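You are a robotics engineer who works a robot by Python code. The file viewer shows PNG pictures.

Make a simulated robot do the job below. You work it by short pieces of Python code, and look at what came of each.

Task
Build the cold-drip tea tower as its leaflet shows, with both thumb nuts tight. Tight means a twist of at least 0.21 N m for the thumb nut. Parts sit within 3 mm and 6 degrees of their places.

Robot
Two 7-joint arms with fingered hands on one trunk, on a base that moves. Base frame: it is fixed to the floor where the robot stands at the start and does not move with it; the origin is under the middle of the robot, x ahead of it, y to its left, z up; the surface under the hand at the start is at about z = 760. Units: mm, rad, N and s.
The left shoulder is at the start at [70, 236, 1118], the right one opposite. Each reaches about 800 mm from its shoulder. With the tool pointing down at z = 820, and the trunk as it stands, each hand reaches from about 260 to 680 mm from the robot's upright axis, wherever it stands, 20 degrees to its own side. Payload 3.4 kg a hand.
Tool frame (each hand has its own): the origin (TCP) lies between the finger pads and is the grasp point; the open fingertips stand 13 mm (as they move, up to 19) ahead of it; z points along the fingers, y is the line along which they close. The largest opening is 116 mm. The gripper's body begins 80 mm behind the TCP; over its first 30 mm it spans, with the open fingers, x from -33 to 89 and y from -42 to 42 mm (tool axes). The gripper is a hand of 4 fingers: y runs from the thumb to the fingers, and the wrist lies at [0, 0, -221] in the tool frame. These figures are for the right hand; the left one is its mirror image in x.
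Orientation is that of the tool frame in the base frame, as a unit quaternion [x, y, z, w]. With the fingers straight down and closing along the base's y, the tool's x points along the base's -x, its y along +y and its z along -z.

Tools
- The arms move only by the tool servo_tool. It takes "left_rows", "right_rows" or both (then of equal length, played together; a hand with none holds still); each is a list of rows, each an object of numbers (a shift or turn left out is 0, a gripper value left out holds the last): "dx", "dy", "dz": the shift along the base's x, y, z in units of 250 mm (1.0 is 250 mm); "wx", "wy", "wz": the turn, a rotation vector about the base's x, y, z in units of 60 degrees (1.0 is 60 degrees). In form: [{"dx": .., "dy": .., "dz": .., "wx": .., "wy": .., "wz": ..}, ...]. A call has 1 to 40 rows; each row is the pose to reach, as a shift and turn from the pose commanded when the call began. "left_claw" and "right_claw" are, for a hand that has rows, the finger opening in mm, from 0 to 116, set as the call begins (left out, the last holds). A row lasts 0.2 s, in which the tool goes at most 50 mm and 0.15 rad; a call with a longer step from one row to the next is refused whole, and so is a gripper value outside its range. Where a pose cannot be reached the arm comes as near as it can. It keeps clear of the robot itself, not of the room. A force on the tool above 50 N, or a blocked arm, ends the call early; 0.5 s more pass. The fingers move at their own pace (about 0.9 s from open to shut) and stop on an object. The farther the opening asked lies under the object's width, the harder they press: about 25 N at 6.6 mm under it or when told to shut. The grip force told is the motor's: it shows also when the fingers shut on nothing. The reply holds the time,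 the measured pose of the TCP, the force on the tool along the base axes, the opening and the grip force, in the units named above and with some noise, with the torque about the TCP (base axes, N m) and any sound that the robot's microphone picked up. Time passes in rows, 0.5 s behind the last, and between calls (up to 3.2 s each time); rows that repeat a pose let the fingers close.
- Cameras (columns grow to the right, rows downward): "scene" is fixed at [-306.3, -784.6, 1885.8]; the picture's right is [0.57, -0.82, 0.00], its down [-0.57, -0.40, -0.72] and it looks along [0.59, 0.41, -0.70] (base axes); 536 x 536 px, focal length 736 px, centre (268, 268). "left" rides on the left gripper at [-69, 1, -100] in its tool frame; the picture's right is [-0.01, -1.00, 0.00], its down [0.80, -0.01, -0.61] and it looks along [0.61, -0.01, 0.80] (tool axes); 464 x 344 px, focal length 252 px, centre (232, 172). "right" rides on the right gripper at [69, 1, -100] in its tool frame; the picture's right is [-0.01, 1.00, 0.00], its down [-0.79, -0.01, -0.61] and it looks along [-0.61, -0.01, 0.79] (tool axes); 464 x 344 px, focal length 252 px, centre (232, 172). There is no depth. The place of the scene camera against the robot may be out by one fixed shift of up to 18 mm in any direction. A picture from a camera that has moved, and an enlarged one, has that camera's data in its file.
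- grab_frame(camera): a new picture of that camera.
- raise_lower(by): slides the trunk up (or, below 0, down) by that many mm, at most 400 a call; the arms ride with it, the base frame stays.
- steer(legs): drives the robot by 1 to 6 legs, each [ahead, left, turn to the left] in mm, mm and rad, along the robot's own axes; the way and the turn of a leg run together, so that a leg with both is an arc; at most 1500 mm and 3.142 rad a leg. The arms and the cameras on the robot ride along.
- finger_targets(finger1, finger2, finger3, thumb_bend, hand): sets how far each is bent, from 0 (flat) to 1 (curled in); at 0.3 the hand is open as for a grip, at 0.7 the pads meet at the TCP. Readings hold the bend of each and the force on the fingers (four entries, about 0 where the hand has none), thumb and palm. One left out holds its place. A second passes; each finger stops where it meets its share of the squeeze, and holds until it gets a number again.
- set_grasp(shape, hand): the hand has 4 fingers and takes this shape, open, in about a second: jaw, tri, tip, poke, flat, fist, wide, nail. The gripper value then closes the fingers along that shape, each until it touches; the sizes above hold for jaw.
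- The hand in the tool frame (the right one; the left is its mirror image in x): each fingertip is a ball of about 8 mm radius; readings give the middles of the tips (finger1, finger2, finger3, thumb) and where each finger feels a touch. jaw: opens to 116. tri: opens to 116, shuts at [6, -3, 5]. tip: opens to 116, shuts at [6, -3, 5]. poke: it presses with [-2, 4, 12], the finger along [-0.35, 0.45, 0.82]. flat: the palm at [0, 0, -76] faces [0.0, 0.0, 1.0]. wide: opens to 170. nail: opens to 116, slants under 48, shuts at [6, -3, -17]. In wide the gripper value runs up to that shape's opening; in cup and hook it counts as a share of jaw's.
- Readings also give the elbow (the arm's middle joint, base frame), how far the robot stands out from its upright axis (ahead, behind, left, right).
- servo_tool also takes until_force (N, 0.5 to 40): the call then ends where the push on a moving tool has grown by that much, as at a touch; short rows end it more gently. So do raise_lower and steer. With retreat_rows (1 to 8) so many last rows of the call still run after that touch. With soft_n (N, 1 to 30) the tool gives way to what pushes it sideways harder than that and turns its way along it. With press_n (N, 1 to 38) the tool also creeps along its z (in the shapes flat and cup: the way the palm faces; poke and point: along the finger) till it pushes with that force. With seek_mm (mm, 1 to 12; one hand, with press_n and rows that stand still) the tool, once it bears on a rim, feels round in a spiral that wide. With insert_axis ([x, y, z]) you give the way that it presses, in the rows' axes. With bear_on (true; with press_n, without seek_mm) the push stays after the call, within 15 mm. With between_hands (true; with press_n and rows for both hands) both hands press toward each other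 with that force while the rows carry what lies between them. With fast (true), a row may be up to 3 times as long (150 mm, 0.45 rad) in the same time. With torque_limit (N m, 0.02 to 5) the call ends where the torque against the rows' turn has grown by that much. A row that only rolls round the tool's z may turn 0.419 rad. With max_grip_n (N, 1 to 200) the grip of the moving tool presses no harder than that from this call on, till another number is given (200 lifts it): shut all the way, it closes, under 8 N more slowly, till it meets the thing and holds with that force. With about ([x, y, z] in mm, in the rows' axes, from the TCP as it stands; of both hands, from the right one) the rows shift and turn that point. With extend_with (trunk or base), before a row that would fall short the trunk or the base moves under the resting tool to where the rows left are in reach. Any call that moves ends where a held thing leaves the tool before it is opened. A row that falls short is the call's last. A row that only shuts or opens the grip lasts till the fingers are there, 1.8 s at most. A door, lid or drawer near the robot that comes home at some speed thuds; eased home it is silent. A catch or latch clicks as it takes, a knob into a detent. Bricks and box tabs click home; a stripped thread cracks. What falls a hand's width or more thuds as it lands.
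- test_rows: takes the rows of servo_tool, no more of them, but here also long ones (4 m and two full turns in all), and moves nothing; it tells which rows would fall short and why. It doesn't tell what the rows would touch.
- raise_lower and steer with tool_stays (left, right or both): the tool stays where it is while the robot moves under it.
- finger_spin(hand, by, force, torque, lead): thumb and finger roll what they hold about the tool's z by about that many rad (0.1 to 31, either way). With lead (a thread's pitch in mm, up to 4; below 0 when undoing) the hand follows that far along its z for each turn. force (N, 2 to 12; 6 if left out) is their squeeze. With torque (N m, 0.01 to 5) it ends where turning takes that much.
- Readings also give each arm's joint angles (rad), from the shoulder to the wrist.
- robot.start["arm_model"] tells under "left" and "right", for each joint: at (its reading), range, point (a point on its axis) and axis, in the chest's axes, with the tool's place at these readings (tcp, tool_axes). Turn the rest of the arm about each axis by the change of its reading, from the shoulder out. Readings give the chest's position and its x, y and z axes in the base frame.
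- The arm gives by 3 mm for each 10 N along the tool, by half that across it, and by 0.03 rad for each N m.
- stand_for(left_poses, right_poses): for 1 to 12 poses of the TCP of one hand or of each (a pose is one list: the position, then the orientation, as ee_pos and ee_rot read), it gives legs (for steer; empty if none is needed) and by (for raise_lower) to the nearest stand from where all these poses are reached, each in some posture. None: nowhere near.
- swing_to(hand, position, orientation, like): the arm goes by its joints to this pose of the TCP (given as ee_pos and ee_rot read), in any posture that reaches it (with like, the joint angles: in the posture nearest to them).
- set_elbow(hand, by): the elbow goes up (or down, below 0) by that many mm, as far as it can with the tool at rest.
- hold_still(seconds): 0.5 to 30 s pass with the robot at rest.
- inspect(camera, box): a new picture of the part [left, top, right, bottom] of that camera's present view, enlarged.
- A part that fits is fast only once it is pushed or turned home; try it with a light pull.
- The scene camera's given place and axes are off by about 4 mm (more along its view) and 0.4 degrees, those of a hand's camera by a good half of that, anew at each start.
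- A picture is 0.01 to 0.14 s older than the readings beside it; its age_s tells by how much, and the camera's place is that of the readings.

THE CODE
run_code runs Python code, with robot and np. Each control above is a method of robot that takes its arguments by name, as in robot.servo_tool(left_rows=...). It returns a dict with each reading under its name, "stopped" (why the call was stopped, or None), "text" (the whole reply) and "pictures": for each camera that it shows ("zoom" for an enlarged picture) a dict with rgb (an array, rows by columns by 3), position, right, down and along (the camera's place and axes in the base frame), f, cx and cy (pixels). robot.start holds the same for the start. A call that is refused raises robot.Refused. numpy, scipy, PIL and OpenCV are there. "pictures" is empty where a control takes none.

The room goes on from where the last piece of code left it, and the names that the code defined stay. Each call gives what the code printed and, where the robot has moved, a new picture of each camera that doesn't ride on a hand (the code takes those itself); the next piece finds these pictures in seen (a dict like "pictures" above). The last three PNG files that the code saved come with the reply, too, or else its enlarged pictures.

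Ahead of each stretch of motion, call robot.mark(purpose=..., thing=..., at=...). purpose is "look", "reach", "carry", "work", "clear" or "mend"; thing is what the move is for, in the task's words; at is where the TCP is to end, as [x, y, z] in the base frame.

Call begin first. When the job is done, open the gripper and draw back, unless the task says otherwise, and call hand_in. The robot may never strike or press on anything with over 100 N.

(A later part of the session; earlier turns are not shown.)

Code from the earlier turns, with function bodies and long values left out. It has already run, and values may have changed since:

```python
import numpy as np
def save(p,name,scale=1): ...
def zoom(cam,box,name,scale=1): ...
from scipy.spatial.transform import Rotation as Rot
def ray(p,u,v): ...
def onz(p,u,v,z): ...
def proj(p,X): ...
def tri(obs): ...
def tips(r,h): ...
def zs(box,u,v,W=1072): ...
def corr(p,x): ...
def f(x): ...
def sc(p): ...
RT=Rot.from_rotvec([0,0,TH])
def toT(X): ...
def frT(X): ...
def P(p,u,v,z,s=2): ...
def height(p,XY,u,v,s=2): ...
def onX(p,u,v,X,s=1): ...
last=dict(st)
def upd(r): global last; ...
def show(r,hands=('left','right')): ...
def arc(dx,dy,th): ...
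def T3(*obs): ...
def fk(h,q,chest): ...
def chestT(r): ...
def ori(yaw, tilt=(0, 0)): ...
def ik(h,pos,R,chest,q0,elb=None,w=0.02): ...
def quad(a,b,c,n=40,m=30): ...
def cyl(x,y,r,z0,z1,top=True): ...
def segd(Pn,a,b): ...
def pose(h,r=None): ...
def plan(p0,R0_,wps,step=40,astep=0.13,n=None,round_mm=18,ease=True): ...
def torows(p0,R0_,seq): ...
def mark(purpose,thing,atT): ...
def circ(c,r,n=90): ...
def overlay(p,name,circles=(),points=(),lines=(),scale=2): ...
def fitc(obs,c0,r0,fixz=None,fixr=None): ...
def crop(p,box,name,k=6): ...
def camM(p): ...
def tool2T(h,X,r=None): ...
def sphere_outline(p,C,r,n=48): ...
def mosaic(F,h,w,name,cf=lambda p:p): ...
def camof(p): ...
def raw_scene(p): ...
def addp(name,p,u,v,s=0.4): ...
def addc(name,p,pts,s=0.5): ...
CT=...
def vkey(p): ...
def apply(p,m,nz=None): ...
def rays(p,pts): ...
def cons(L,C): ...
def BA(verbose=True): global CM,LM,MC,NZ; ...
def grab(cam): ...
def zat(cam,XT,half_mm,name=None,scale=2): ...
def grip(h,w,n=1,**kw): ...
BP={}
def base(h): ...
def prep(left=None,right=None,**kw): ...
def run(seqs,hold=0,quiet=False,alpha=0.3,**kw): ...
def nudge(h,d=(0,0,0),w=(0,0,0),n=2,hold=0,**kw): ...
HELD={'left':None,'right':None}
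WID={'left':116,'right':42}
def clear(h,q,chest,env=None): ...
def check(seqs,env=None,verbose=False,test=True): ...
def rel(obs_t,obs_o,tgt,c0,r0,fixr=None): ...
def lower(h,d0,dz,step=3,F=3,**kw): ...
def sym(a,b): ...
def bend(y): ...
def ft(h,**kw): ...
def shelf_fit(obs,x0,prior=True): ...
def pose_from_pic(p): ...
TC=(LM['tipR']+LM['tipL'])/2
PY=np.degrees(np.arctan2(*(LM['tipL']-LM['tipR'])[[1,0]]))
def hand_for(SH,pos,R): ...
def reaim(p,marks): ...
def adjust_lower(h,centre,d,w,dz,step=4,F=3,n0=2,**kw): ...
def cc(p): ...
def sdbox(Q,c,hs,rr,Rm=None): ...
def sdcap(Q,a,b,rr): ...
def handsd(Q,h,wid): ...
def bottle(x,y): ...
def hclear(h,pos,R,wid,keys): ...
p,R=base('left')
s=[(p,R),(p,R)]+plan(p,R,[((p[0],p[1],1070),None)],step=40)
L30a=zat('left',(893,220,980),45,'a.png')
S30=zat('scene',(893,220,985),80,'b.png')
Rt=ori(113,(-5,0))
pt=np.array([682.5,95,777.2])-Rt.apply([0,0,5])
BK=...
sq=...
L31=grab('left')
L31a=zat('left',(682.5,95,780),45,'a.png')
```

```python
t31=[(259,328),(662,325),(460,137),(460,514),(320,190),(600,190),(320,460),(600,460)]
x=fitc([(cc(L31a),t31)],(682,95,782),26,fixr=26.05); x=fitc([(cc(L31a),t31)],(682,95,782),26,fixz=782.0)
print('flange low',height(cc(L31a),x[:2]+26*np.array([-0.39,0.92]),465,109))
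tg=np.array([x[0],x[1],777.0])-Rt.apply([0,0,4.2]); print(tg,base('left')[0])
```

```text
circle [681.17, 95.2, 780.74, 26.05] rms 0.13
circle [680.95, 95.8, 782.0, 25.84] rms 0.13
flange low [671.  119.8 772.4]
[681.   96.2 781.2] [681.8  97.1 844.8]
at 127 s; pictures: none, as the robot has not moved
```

```python
tg=np.array([682.0,96.2,780.8])
p,R=base('left'); seq=[(p+(tg-p)*a,Rt) for a in np.linspace(0,1,14)[1:]]
r=run({'left':seq},until_force=3)
if not r['stopped']:
    r=grip('left',0,max_grip_n=9)
L32a=zat('left',(682,95,780),50,'a.png'); S32=zat('scene',(682,60,850),100,'b.png')
```

```text
t 130.1 stopped None
left T [682.3  96.4 781.5] yaw 112.8 tilt(mrad) [  3.1 -88.4] F [-0.2 -0.3  0.2] Tq(Nmm) [ -2.4 -22.2  40. ] w 54.5 gf 0.0
   elbow [ 674.3  383.6 1155.4] q(deg) [  74.   -11.8 -120.7   75.8 -101.    55.3  117.7] ff [0.0, 0.0, 0.1, 0.1, 0.0, 0.1]
robot T [352.3 221.1] hd 0.06 chest [ 356.4  220.7 1243.8]
  >> left joints allow a turn about the tool's z of: [5.061, -1.396]
t 131.6 stopped None
left T [682.3  96.4 781.3] yaw 112.8 tilt(mrad) [  3.1 -88.4] F [ 0.1 -0.2 -0.5] Tq(Nmm) [ 12.9  -5.9 -20. ] w 34.0 gf 9.0
   elbow [ 674.3  383.6 1155.4] q(deg) [  74.   -11.8 -120.7   75.8 -101.    55.2  117.7] ff [6.9, 8.2, 6.7, 0.1, 7.9, 0.0]
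robot T [352.3 221.1] hd 0.06 chest [ 356.5  220.6 1243.8]
  >> left joints allow a turn about the tool's z of: [5.061, -1.396]
   tips [[-19.9, 25.2, 5.1], [19.1, 26.1, 4.3], [18.7, -24.6, 4.4], [-18.5, -23.5, 4.3]] [0.58, 0.58, 0.58, 0.59]
at 132 s; pictures: scene, a.png, b.png
```

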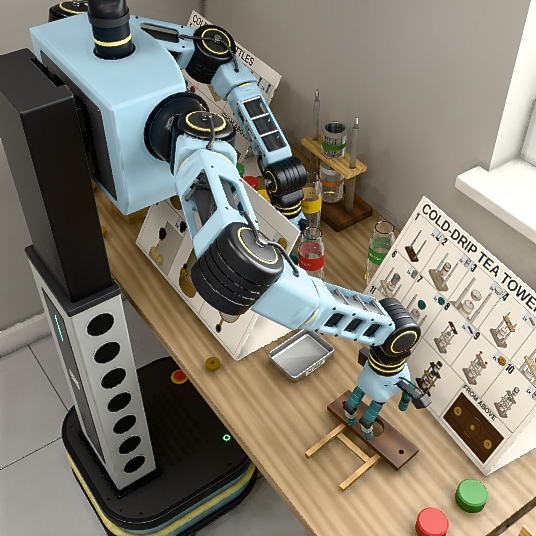

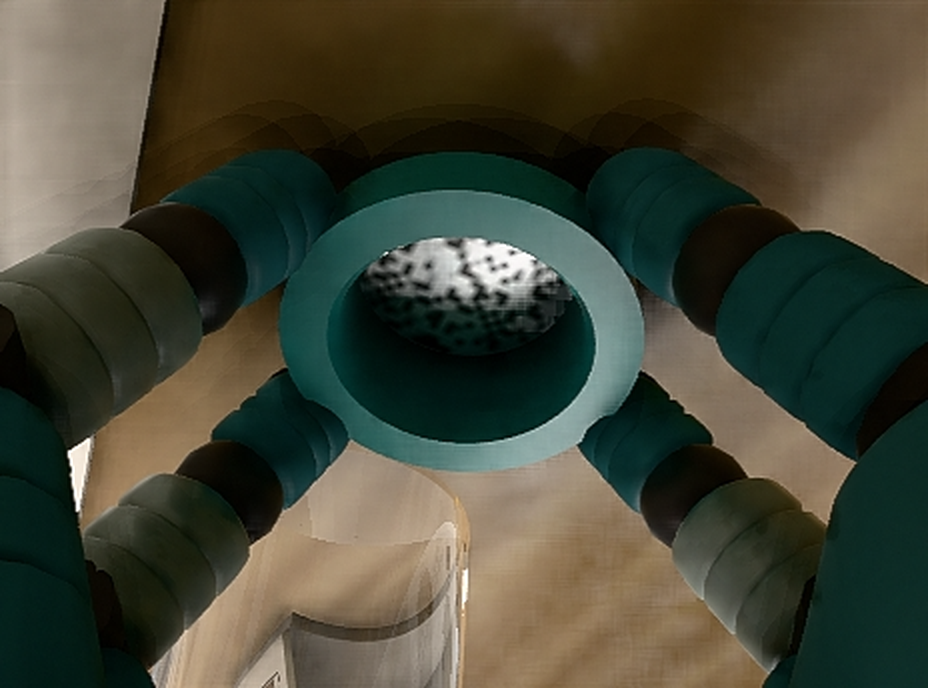

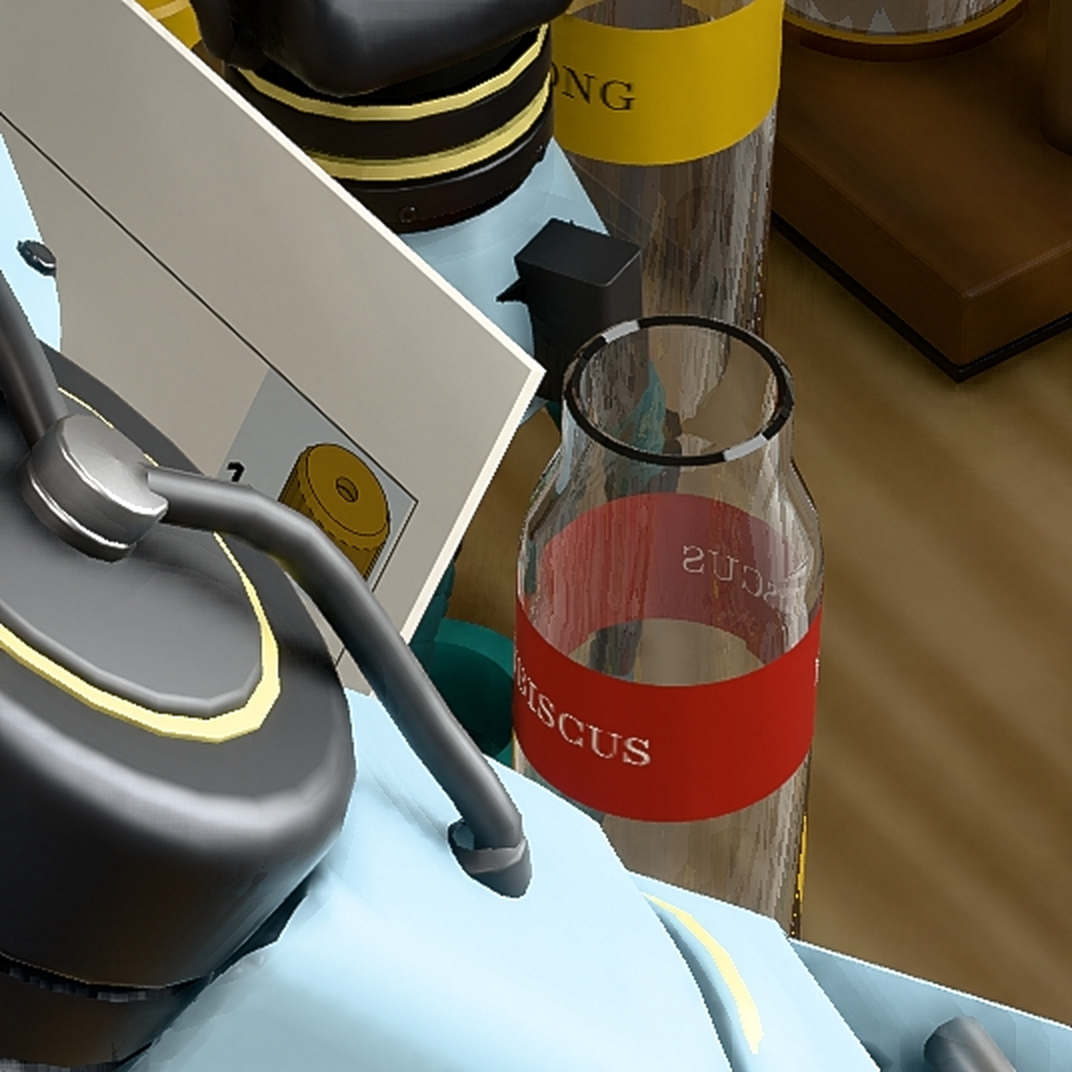

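```python
HELD['left']=[((0,0,0),(0,0,2),26)]; WID['left']=34
p,R=base('left')
sq=prep(left=[((p[0]+1,p[1]+3,860),None),((697,108,945),None),((725,130,1055),None),((860,215,1095),None),((892.5,221,1085),None),((892.5,221,1012),None)],step=38,round_mm=14)
check(sq)
mark('carry','teal ring',(892.5,221,990))
r=run(sq)
L33a=zat('left',(893,220,995),50,'a.png'); S33=zat('scene',(893,220,995),60,'b.png')
```

```text
left 17 rows; min clear [((13, 'f191', 'red'), 0, np.float64(0.0)), ((14, 'f191', 'red'), 1, np.float64(0.0)), ((15, 'f191', 'red'), 2, np.float64(0.0))] max err 0.0 end q [ 94.   9. -98.  65. -81.  80.  78.] elbow [ 698.  474. 1258.]
test: ['every row is in reach']
t 135.7 stopped None
left T [ 891.8  222.1 1011.9] yaw 112.7 tilt(mrad) [  3.  -88.5] F [-0.4  0.2 -0.2] Tq(Nmm) [-9.4 -3.5 10. ] w 34.0 gf 8.7
   elbow [ 697.3  480.2 1253.9] q(deg) [ 93.4   9.7 -97.3  66.5 -81.6  80.8  78.6] ff [7.7, 8.5, 7.3, 0.1, 8.5, 0.1]
robot T [352.3 221.1] hd 0.06 chest [ 355.   221.3 1243.8]
  >> left joints allow a turn about the tool's z of: [4.363, -1.571]
at 136 s; pictures: scene, a.png, b.png
```

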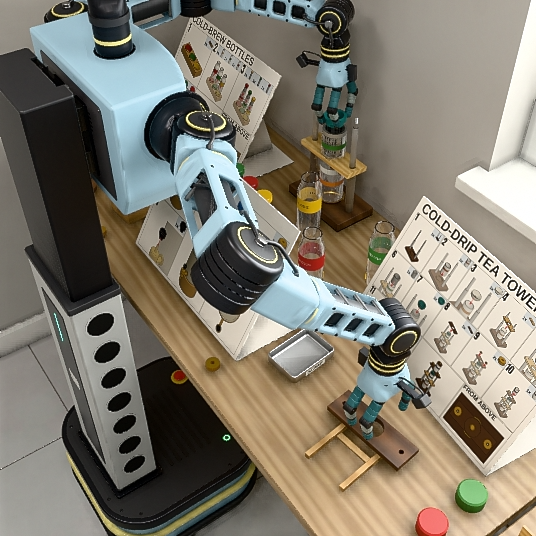

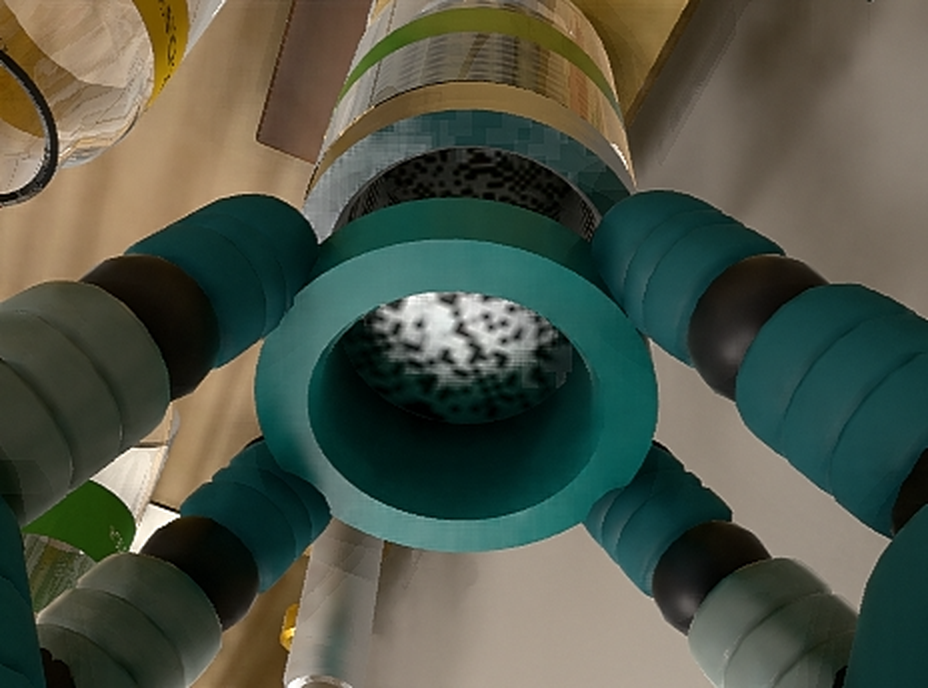

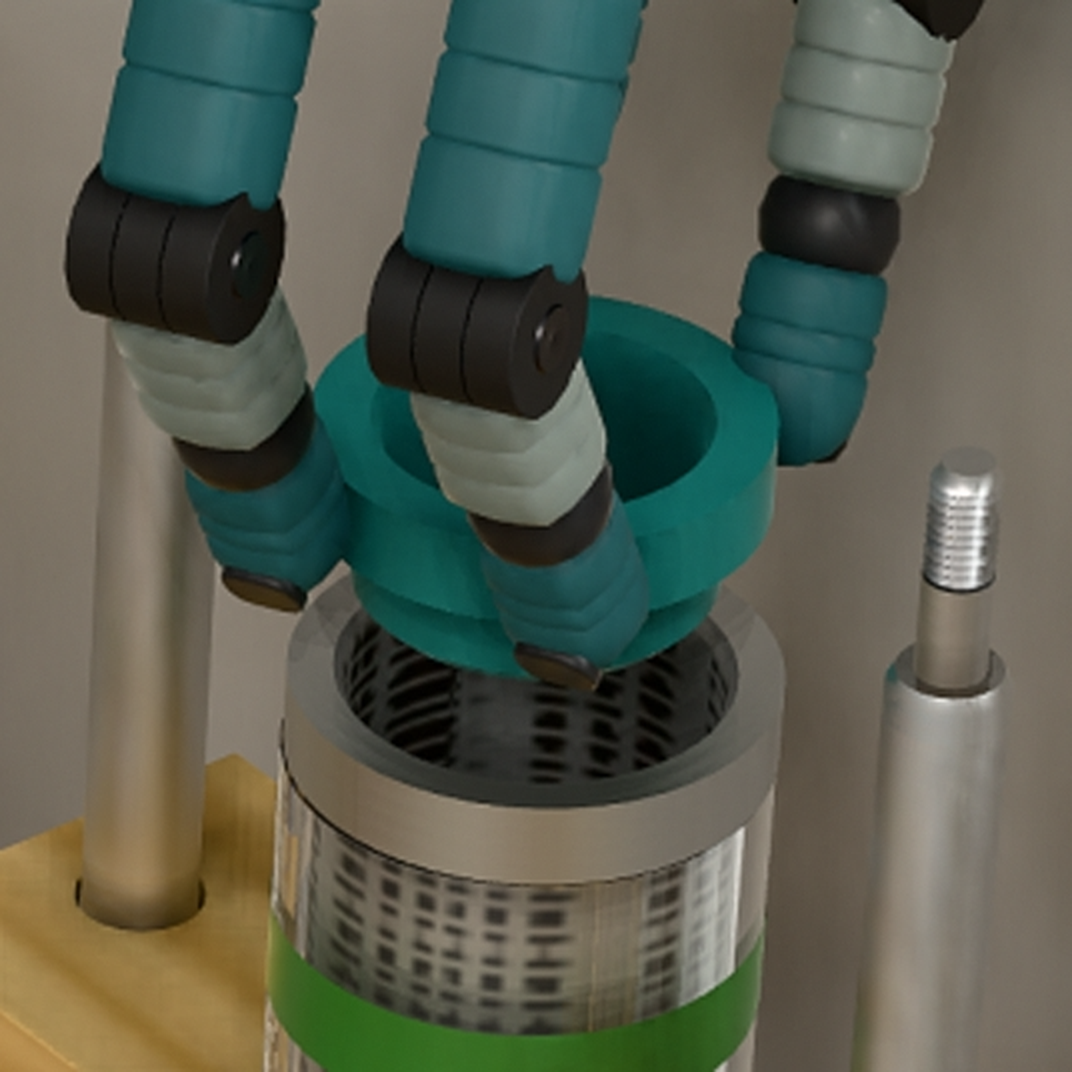

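```python
BKi=np.array([*BK[:3],22.7])
x=rel([(S33,[(333,662),(739,668),(540,781),(400,748),(675,752)]),(L33a,[(470,147),(400,162),(540,163),(345,212),(597,212)])],
      [(S33,[(314,410),(779,425),(600,296),(700,322),(350,480),(720,510),(430,520)]),(L33a,[(254,395),(659,397),(460,239),(460,552),(330,270),(590,273),(350,527),(570,527)])],BKi,(893,220,1012),26)
x=rel([(S33,[(333,662),(739,668),(540,781),(400,748),(675,752)])],[(S33,[(354,580),(400,642),(500,675),(660,650),(717,590)])],BKi,(893,220,992),21)
```

```text
circle [892.58, 220.12, 980.18, 22.7] rms 0.12
circle [892.75, 220.71, 980.18, 22.7] rms 0.11
circle [891.27, 220.6, 1013.01, 26.0] rms 0.47
offset from target [-0.79, 0.51, 32.83]
circle [892.58, 220.12, 980.18, 22.7] rms 0.12
circle [654.48, -55.34, 1226.44, 15.04] rms 0.17
offset from target [-237.58, -275.42, 246.26]
at 136 s; pictures: none, as the robot has not moved
```

```python
r=lower('left',(0.7,-0.5),27,step=2.5,F=2.5)
L34a=zat('left',(893,220,980),50,'a.png'); S34=zat('scene',(893,220,980),60,'b.png')
```

```text
t 138.5 stopped stopped in row 11 (left hand): the force on the tool changed by as much as was asked; the commanded pose now lies on the row's line, as far along as the tool got
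left T [894.3 220.9 990. ] yaw 112.8 tilt(mrad) [  2.  -85.8] F [-0.7  0.7  0.6] Tq(Nmm) [ 0.  0. 10.] w 34.3 gf 8.7
   elbow [ 694.3  471.5 1246.4] q(deg) [ 91.3   8.9 -98.3  65.1 -82.7  78.9  78.1] ff [8.7, 9.2, 8.7, 0.1, 9.1, 0.0]
robot T [352.3 221.1] hd 0.06 chest [ 355.   221.4 1243.7]
  >> left joints allow a turn about the tool's z of: [4.363, -1.571]
  >> stopped in row 11 (left hand): the force on the tool changed by as much as was asked; the commanded pose now lies on the row's line, as far along as the tool got
at 138 s; pictures: scene, a.png, b.png
```

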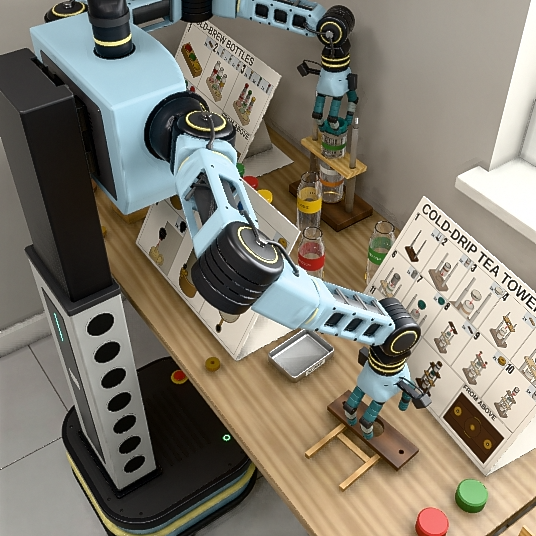

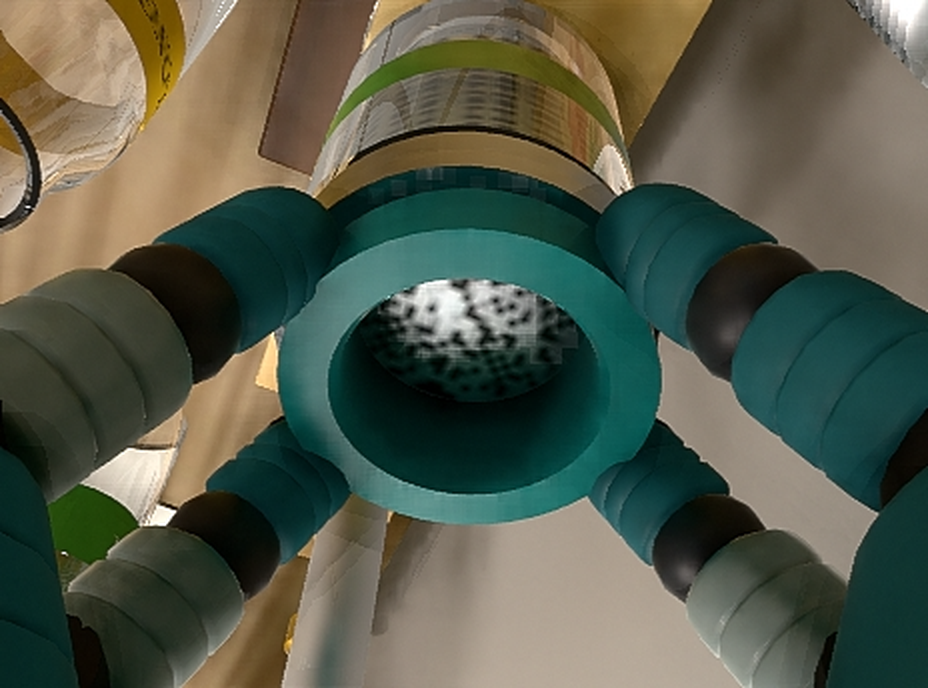

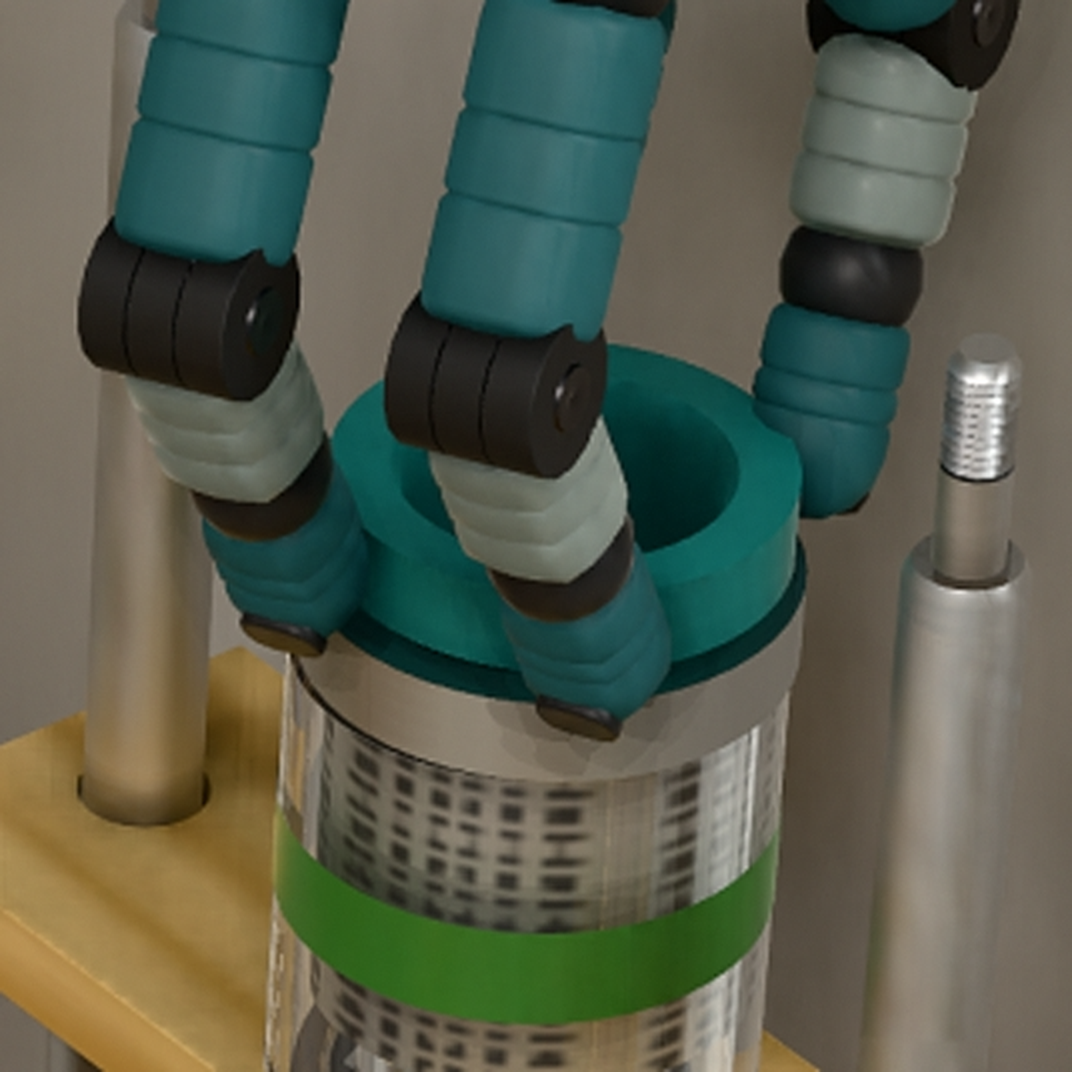

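```python
p,R=base('left'); HELD['left']=None; WID['left']=52
mark('clear','teal ring',(780,420,1115))
s=[(p,R),(p,R)]+plan(p,R,[((p[0]-1,p[1],1085),None),((840,260,1110),ori(118,(-2,0))),((780,420,1115),ori(122))],step=42,round_mm=14)
check({'left':s})
r=run({'left':s},left_claw=52)
L35a=zat('left',(893,220,1000),75,'a.png'); S35=zat('scene',(893,220,985),60,'b.png')
R35a=zat('right',(548,-320,783),75,'c.png')
```

```text
left 13 rows; min clear [((22, 'kn19-1', 'wall'), 0, np.float64(0.0)), ((22, 'kn19-1', 'wall'), 1, np.float64(0.0)), ((22, 'kn19-1', 'wall'), 2, np.float64(0.0))] max err 0.0 end q [108.  54. -94. 112. -76.  96.  91.] elbow [ 600.  663. 1298.]
test: ['every row is in reach']
t 142.3 stopped None
left T [ 778.8  419.5 1117. ] yaw 122.2 tilt(mrad) [ 1.3 -2.5] F [ 0.5 -0.4  0.2] Tq(Nmm) [  4.6 -41.    0. ] w 52.4 gf 0.1
   elbow [ 596.8  666.5 1294.8] q(deg) [106.6  54.  -91.8 112.6 -76.5  96.7  91.3] ff [0.0, 0.0, 0.0, 0.1, 0.1, 0.0]
robot T [352.2 221. ] hd 0.06 chest [ 354.3  222.2 1244.6]
  >> left joints allow a turn about the tool's z of: [4.538, -1.396]
at 142 s; pictures: scene, a.png, b.png, c.png
```

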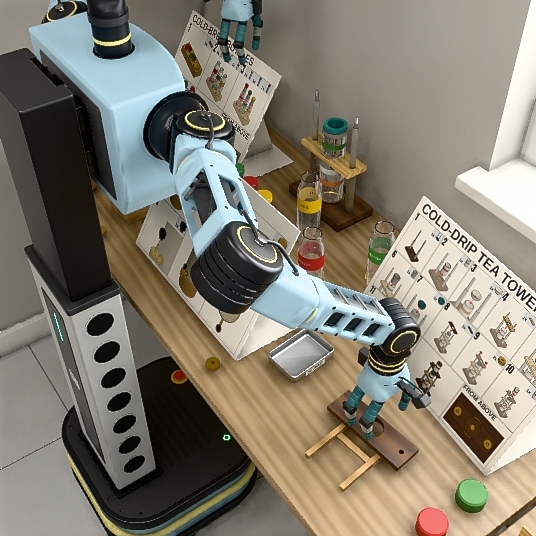

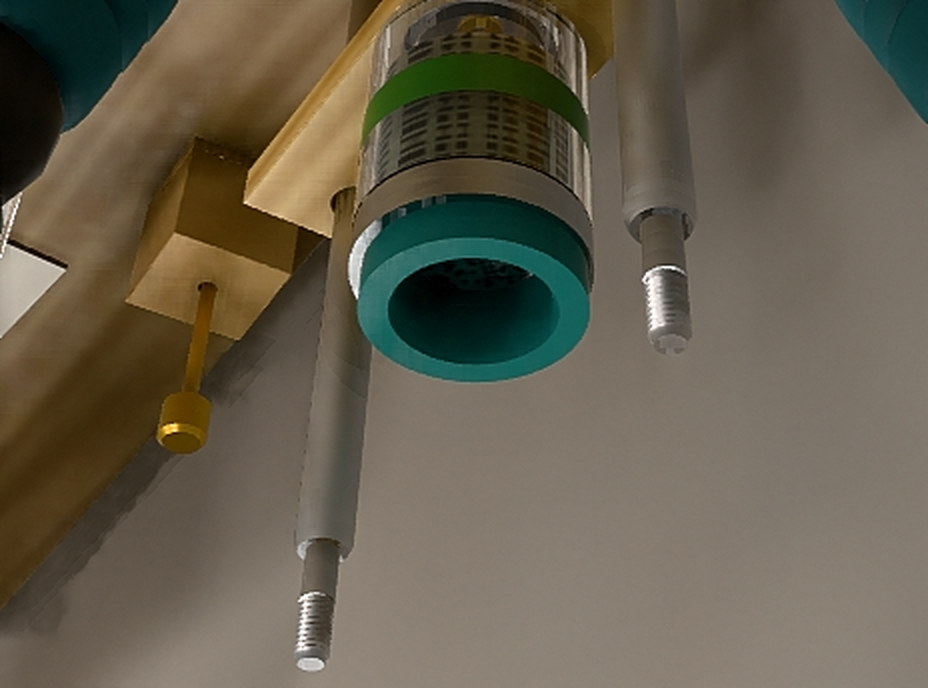

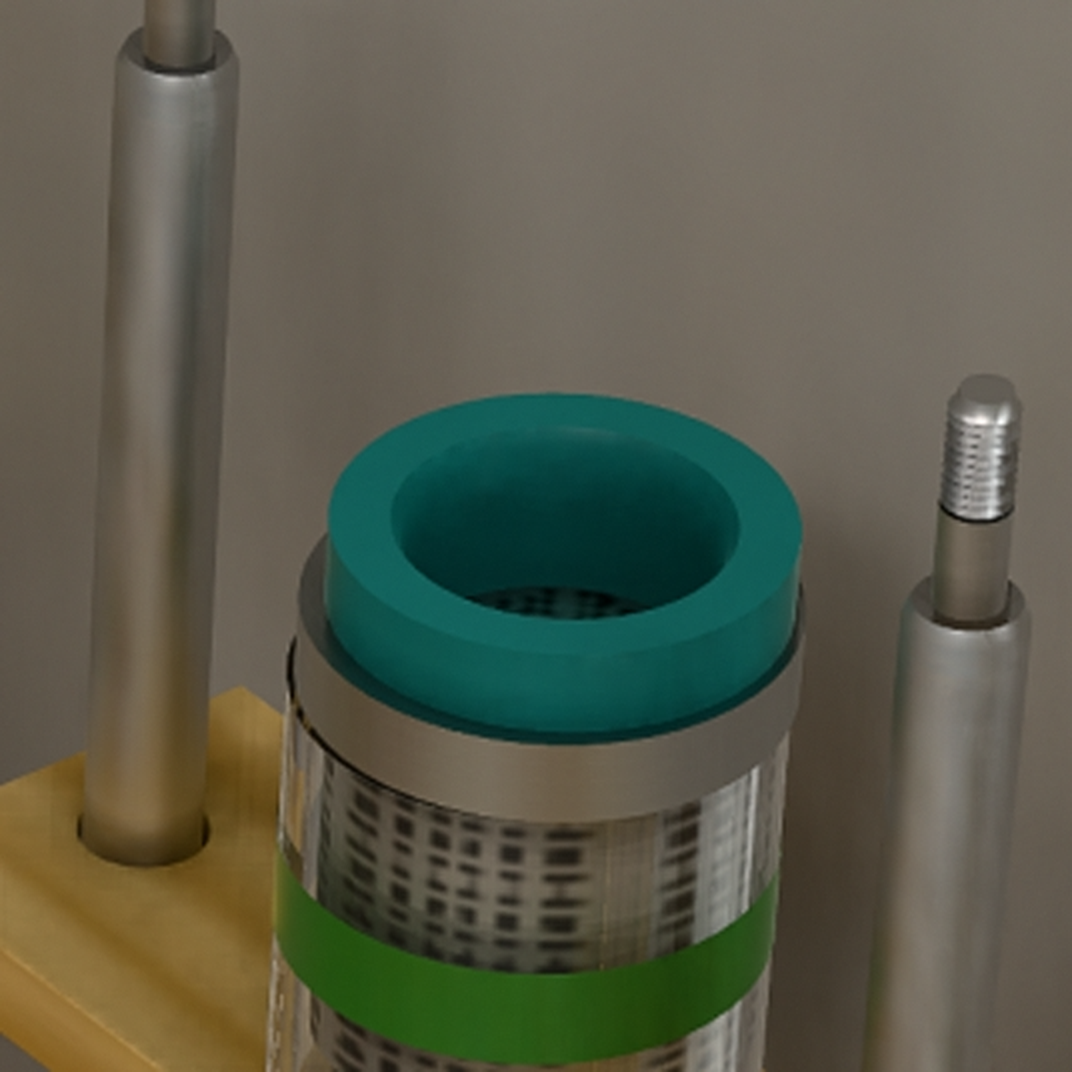

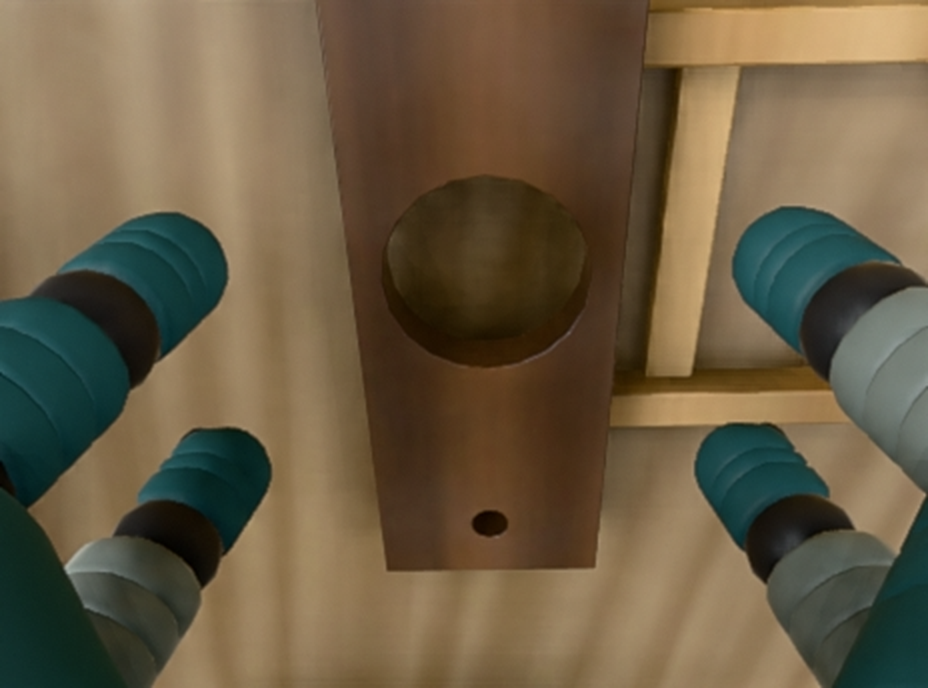

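```python
l=reaim(L35a,[(LM['tipL'],670,345),(LM['tipR'],311,664)]); s_=reaim(S35,[(LM['tipR'],985,389),(LM['sh2R'],969,603),(LM['sh2L'],179,49)])
x=fitc([(l,[(357,312),(589,312),(473,238),(473,382)]),(s_,[(328,520),(804,527),(563,392),(568,655)])],(893,220,990),26); print('ring offset',x[:2]-TC[:2])
x=fitc([(l,[(349,265),(594,270),(470,194)]),(s_,[(298,595),(806,610),(555,745),(400,714)])],(893,220,980),28,fixr=28); print('basket offset',x[:2]-TC[:2])
a=cc(R35a)
obs=[('p',a,(386,571),(84.4,-27.9)),('p',a,(595,567),(84.4,27.9)),('p',a,(490,523),(68,0)),('c',a,[(382,272),(485,175),(591,272),(488,367)],(0,21.3)),('e',a,[(317,0),(355,320)],-27.9),('e',a,[(648,0),(618,320)],27.9)]
dp,dR=shelf_fit(obs,[548,-337,783.5,96.6,0,0]); fitc([(a,[(472,523),(508,523),(490,510),(490,537)])],(540,-269,783.5),4.6,fixz=783.5)
show(last,('right',))
```

```text
reaim [[-0.5, -0.8, 0.4], [-0.5, -0.6, 0.6]]
reaim [[0.1, -0.2, -0.1], [-0.2, 0.1, -0.1], [-0.2, -0.1, -0.3]]
circle [893.31, 218.44, 990.39, 25.95] rms 0.11
ring offset [ 0.3 -2.3]
circle [892.3, 218.52, 980.45, 28.0] rms 0.16
basket offset [-0.7 -2.2]
shelf [545.78, -336.38, 783.25, 96.62, 10.8, -8.64] rms 0.07 max 0.15
circle [537.84, -268.37, 783.5, 4.66] rms 0.04
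t 142.3 stopped None
right T [ 547.  -341.7  834.6] yaw 96.1 tilt(mrad) [-1.1 -1.7] F [0.4 0.  0.8] Tq(Nmm) [  2.4  22.2 -20. ] w 70.3 gf 0.1
   elbow [ 320.6 -268.6 1252. ] q(deg) [  79.3  117.1 -119.2  105.1  -96.2   51.3  -16.9] ff [0.1, 0.0, 0.0, 0.0, 0.0, 0.0]
robot T [352.2 221. ] hd 0.06 chest [ 354.3  222.2 1244.6]
  >> left joints allow a turn about the tool's z of: [4.538, -1.396]
at 142 s; pictures: none, as the robot has not moved
```

```python
BP.pop('right',None)
mark('reach','dark wooden shelf',(546.7,-344,782))
r=run(prep(right=[((546.7,-343.8,805),ori(96.6)),((546.7,-343.8,782.0),None)],step=20))
r=grip('right',0,max_grip_n=14)
R36=grab('right'); save(R36,'r.png',2); S36=zat('scene',(548,-340,790),90,'b.png')
```

```text
t 144.7 stopped None
right T [ 548.3 -343.1  782.3] yaw 96.8 tilt(mrad) [-1.  -1.7] F [0.6 0.6 0.1] Tq(Nmm) [-37.5 -13.9  20. ] w 70.3 gf 0.1
   elbow [ 363.1 -281.6 1241.7] q(deg) [  78.1  106.9 -129.4   96.9  -93.4   39.1  -16. ] ff [0.0, 0.0, 0.0, 0.1, 0.1, 0.1]
robot T [352.3 221.1] hd 0.06 chest [ 355.4  223.6 1246.2]
  >> right joints allow a turn about the tool's z of: [3.316, -2.618]
t 146.2 stopped None
right T [ 548.5 -342.7  782.2] yaw 96.8 tilt(mrad) [-1.  -1.7] F [-0.6  0.5  0.2] Tq(Nmm) [9.4 3.5 0. ] w 49.9 gf 13.9
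   elbow [ 363.1 -281.6 1241.7] q(deg) [  78.1  106.9 -129.4   96.9  -93.3   39.1  -16. ] ff [12.4, 12.4, 12.0, 0.2, 13.1, 0.0]
robot T [352.3 221.1] hd 0.06 chest [ 355.4  223.5 1246.2]
  >> right joints allow a turn about the tool's z of: [3.316, -2.618]
   tips [[18.7, 34.2, 5.2], [-19.2, 34.2, 5.2], [-18.9, -31.7, 5.4], [19.1, -31.8, 3.8]] [0.52, 0.52, 0.53, 0.53]
at 146 s; pictures: scene, r.png, b.png
```

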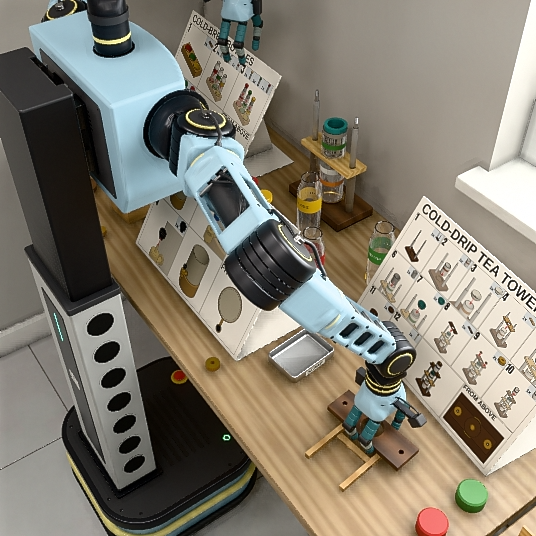

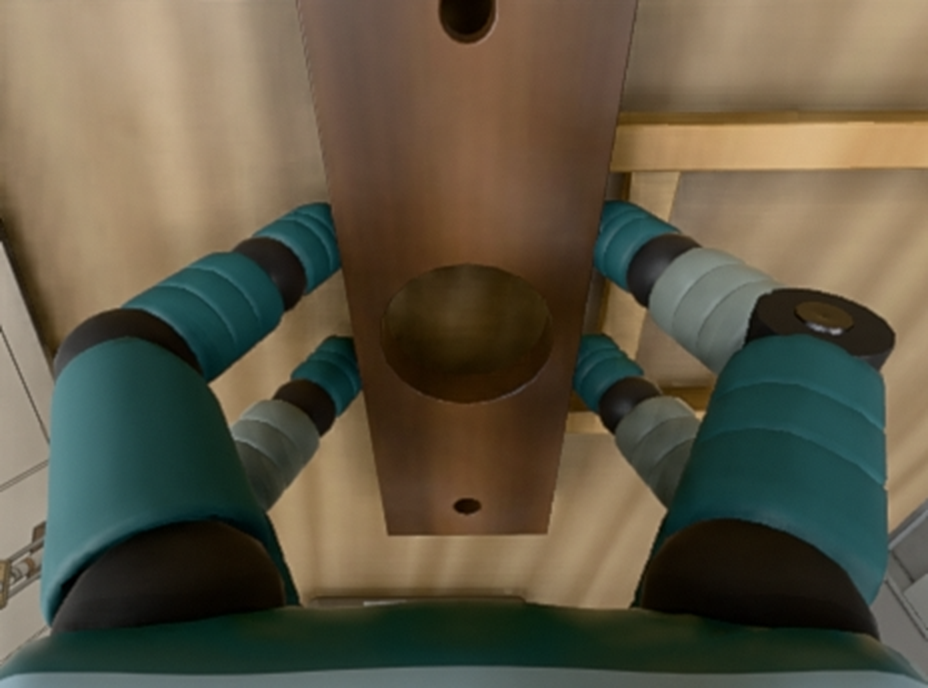

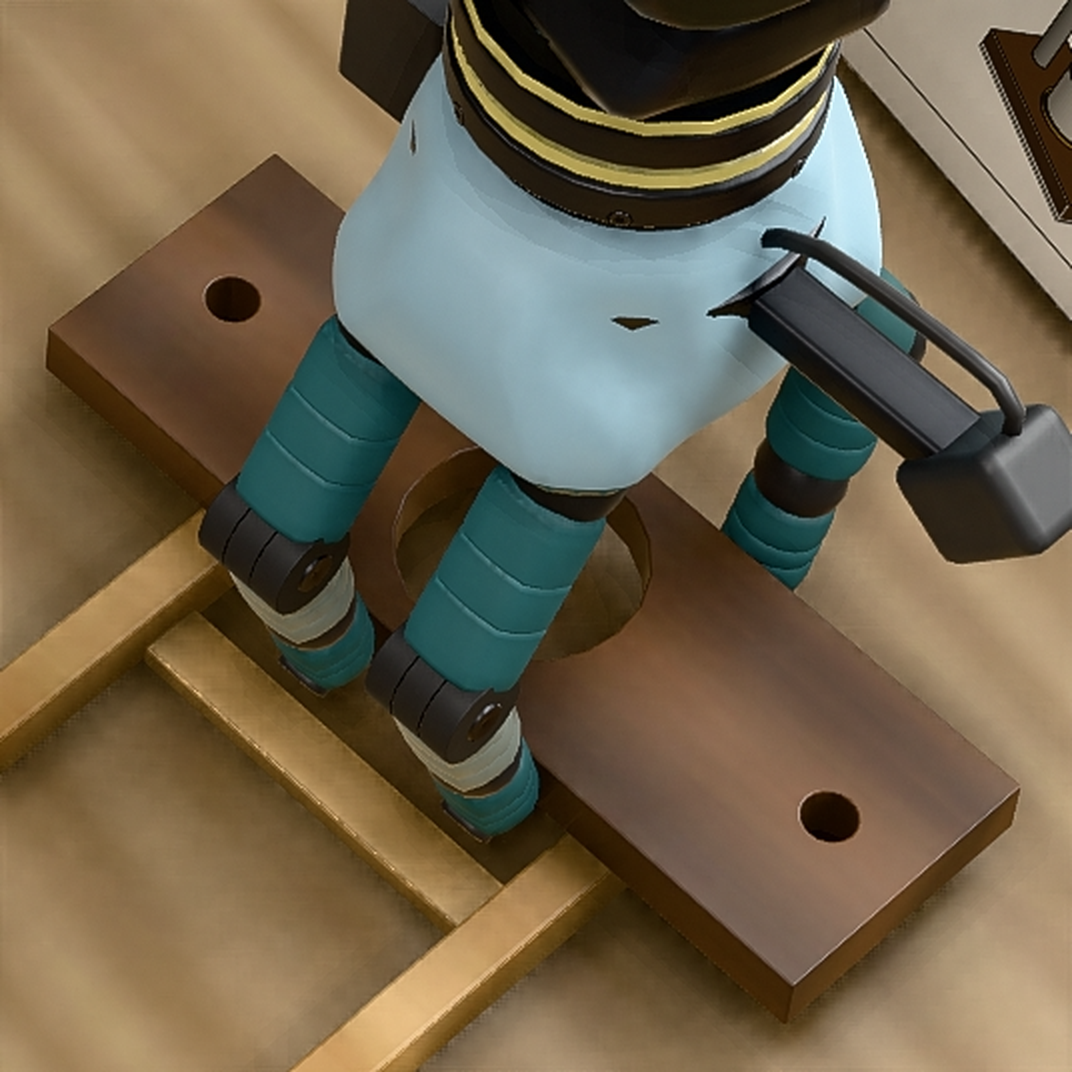

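```python
def fit_in_hand(obs_fn,p,x0):
    sp,sR=shelf_fit(obs_fn(cc(p)),x0); h=p['cam']; q=cc(p)
    # hand pose that goes with this corrected picture
    q0=dict(p); q0['position']=CT[h][0]; q0['right'],q0['down'],q0['along']=CT[h][1].T; q0=apply(q0,MC[h])
    M=camM(q)@camM(q0).T; t=q['position']-M@q0['position']; hp,hR=toT(t),RT.inv()*Rot.from_matrix(M)
    return hR.inv().apply(sp-hp),hR.inv()*sR
SH=fit_in_hand(lambda a:[('p',a,(387,535),(84.4,-27.9)),('p',a,(548,534),(84.4,27.9)),('p',a,(467,506),(68,0)),('c',a,[(381,330),(467,264),(553,330),(467,403)],(0,21.3)),('e',a,[(297,0),(330,200)],-27.9),('e',a,[(638,0),(606,200)],27.9),('c',a,[(439,10),(496,10),(467,43)],(-68,4.66))],R36,[547,-337,783.5,96.6,0,0])
print(SH[0],(SH[1]*Rot.from_euler('y',0)).as_matrix().round(3).tolist())
Rs=Rot.from_euler('z',PY,degrees=True)
hp1,hR1=hand_for(SH,[TC[0],TC[1],1041.4+8+11.7],Rs); print(hp1,hR1.as_matrix()[:,2]*1000)
HELD['right']=[((68,y,2),(-82,y,2),12) for y in (-20,0,20)]; WID['right']=50
p,R=base('right')
sq=prep(right=[(p+[0,0,50],None),((590,-320,910),None),((640,-250,1055),None),((725,-60,1100),hR1),((830,165,1105),None),(hp1+[0,0,30],None),(hp1,None)],step=42,round_mm=16)
check(sq)
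```

```text
shelf [547.28, -337.49, 784.16, 96.44, -0.68, -1.87] rms 0.13 max 0.31
[-5.3  0.8 -2.2] [[-1.0, -0.003, 0.0], [-0.003, 1.0, 0.004], [-0.0, 0.004, -1.0]]
[ 893.9  215.4 1058.9] [   -4.3    -0.4 -1000. ]
right 24 rows; min clear [((4, 'held1', 'posts'), 23, np.float64(0.0)), ((15, 'held1', 'posts'), 22, np.float64(0.0)), ((33, 'held1', 'posts'), 21, np.float64(0.0))] max err 0.0 end q [ 91.   7. -84.  62. -92.  96.  55.] elbow [ 700.  -17. 1252.]
test: ['every row is in reach']
at 146 s; pictures: scene
```

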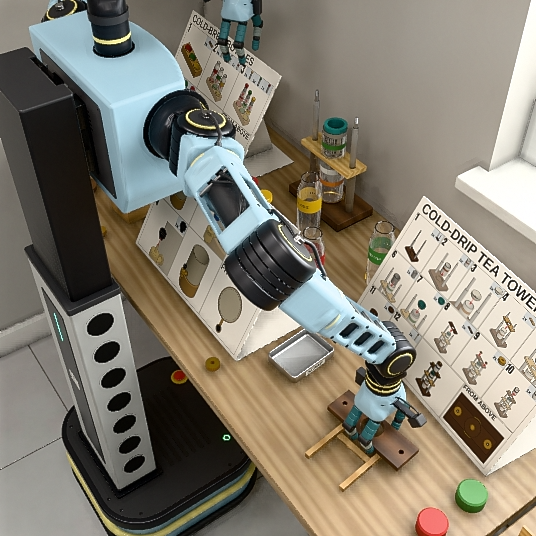

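```python
mark('carry','dark wooden shelf',(hp1[0],hp1[1],1025))
r=run(sq); print(r['right_fingertips'])
R37=grab('right'); L37a=zat('left',(893,240,1040),65,'a.png'); R37b=zat('right',tool2T('right',[60,0,-2]),14,'b.png'); R37a=zat('right',tool2T('right',[-40,0,-2]),52,'c.png')
```

```text
t 152.4 stopped None
right T [ 894.4  217.  1058.7] yaw 90.3 tilt(mrad) [-1.8 -6.1] F [-0.4  0.5 -1.4] Tq(Nmm) [  0.   0. -30.] w 49.1 gf 14.0
   elbow [ 700.   -16.7 1254. ] q(deg) [ 90.2   7.3 -84.1  63.3 -92.7  95.5  55.7] ff [12.4, 12.1, 12.2, 0.0, 12.2, 0.0]
robot T [352.3 221.1] hd 0.06 chest [ 357.8  224.6 1251.9]
  >> right joints allow a turn about the tool's z of: [1.92, -3.84]
[[18.7, 34.2, 5.2], [-19.1, 34.2, 4.2], [-18.9, -31.7, 5.4], [18.5, -32.1, 4.9]]
at 152 s; pictures: scene, a.png, b.png, c.png
```

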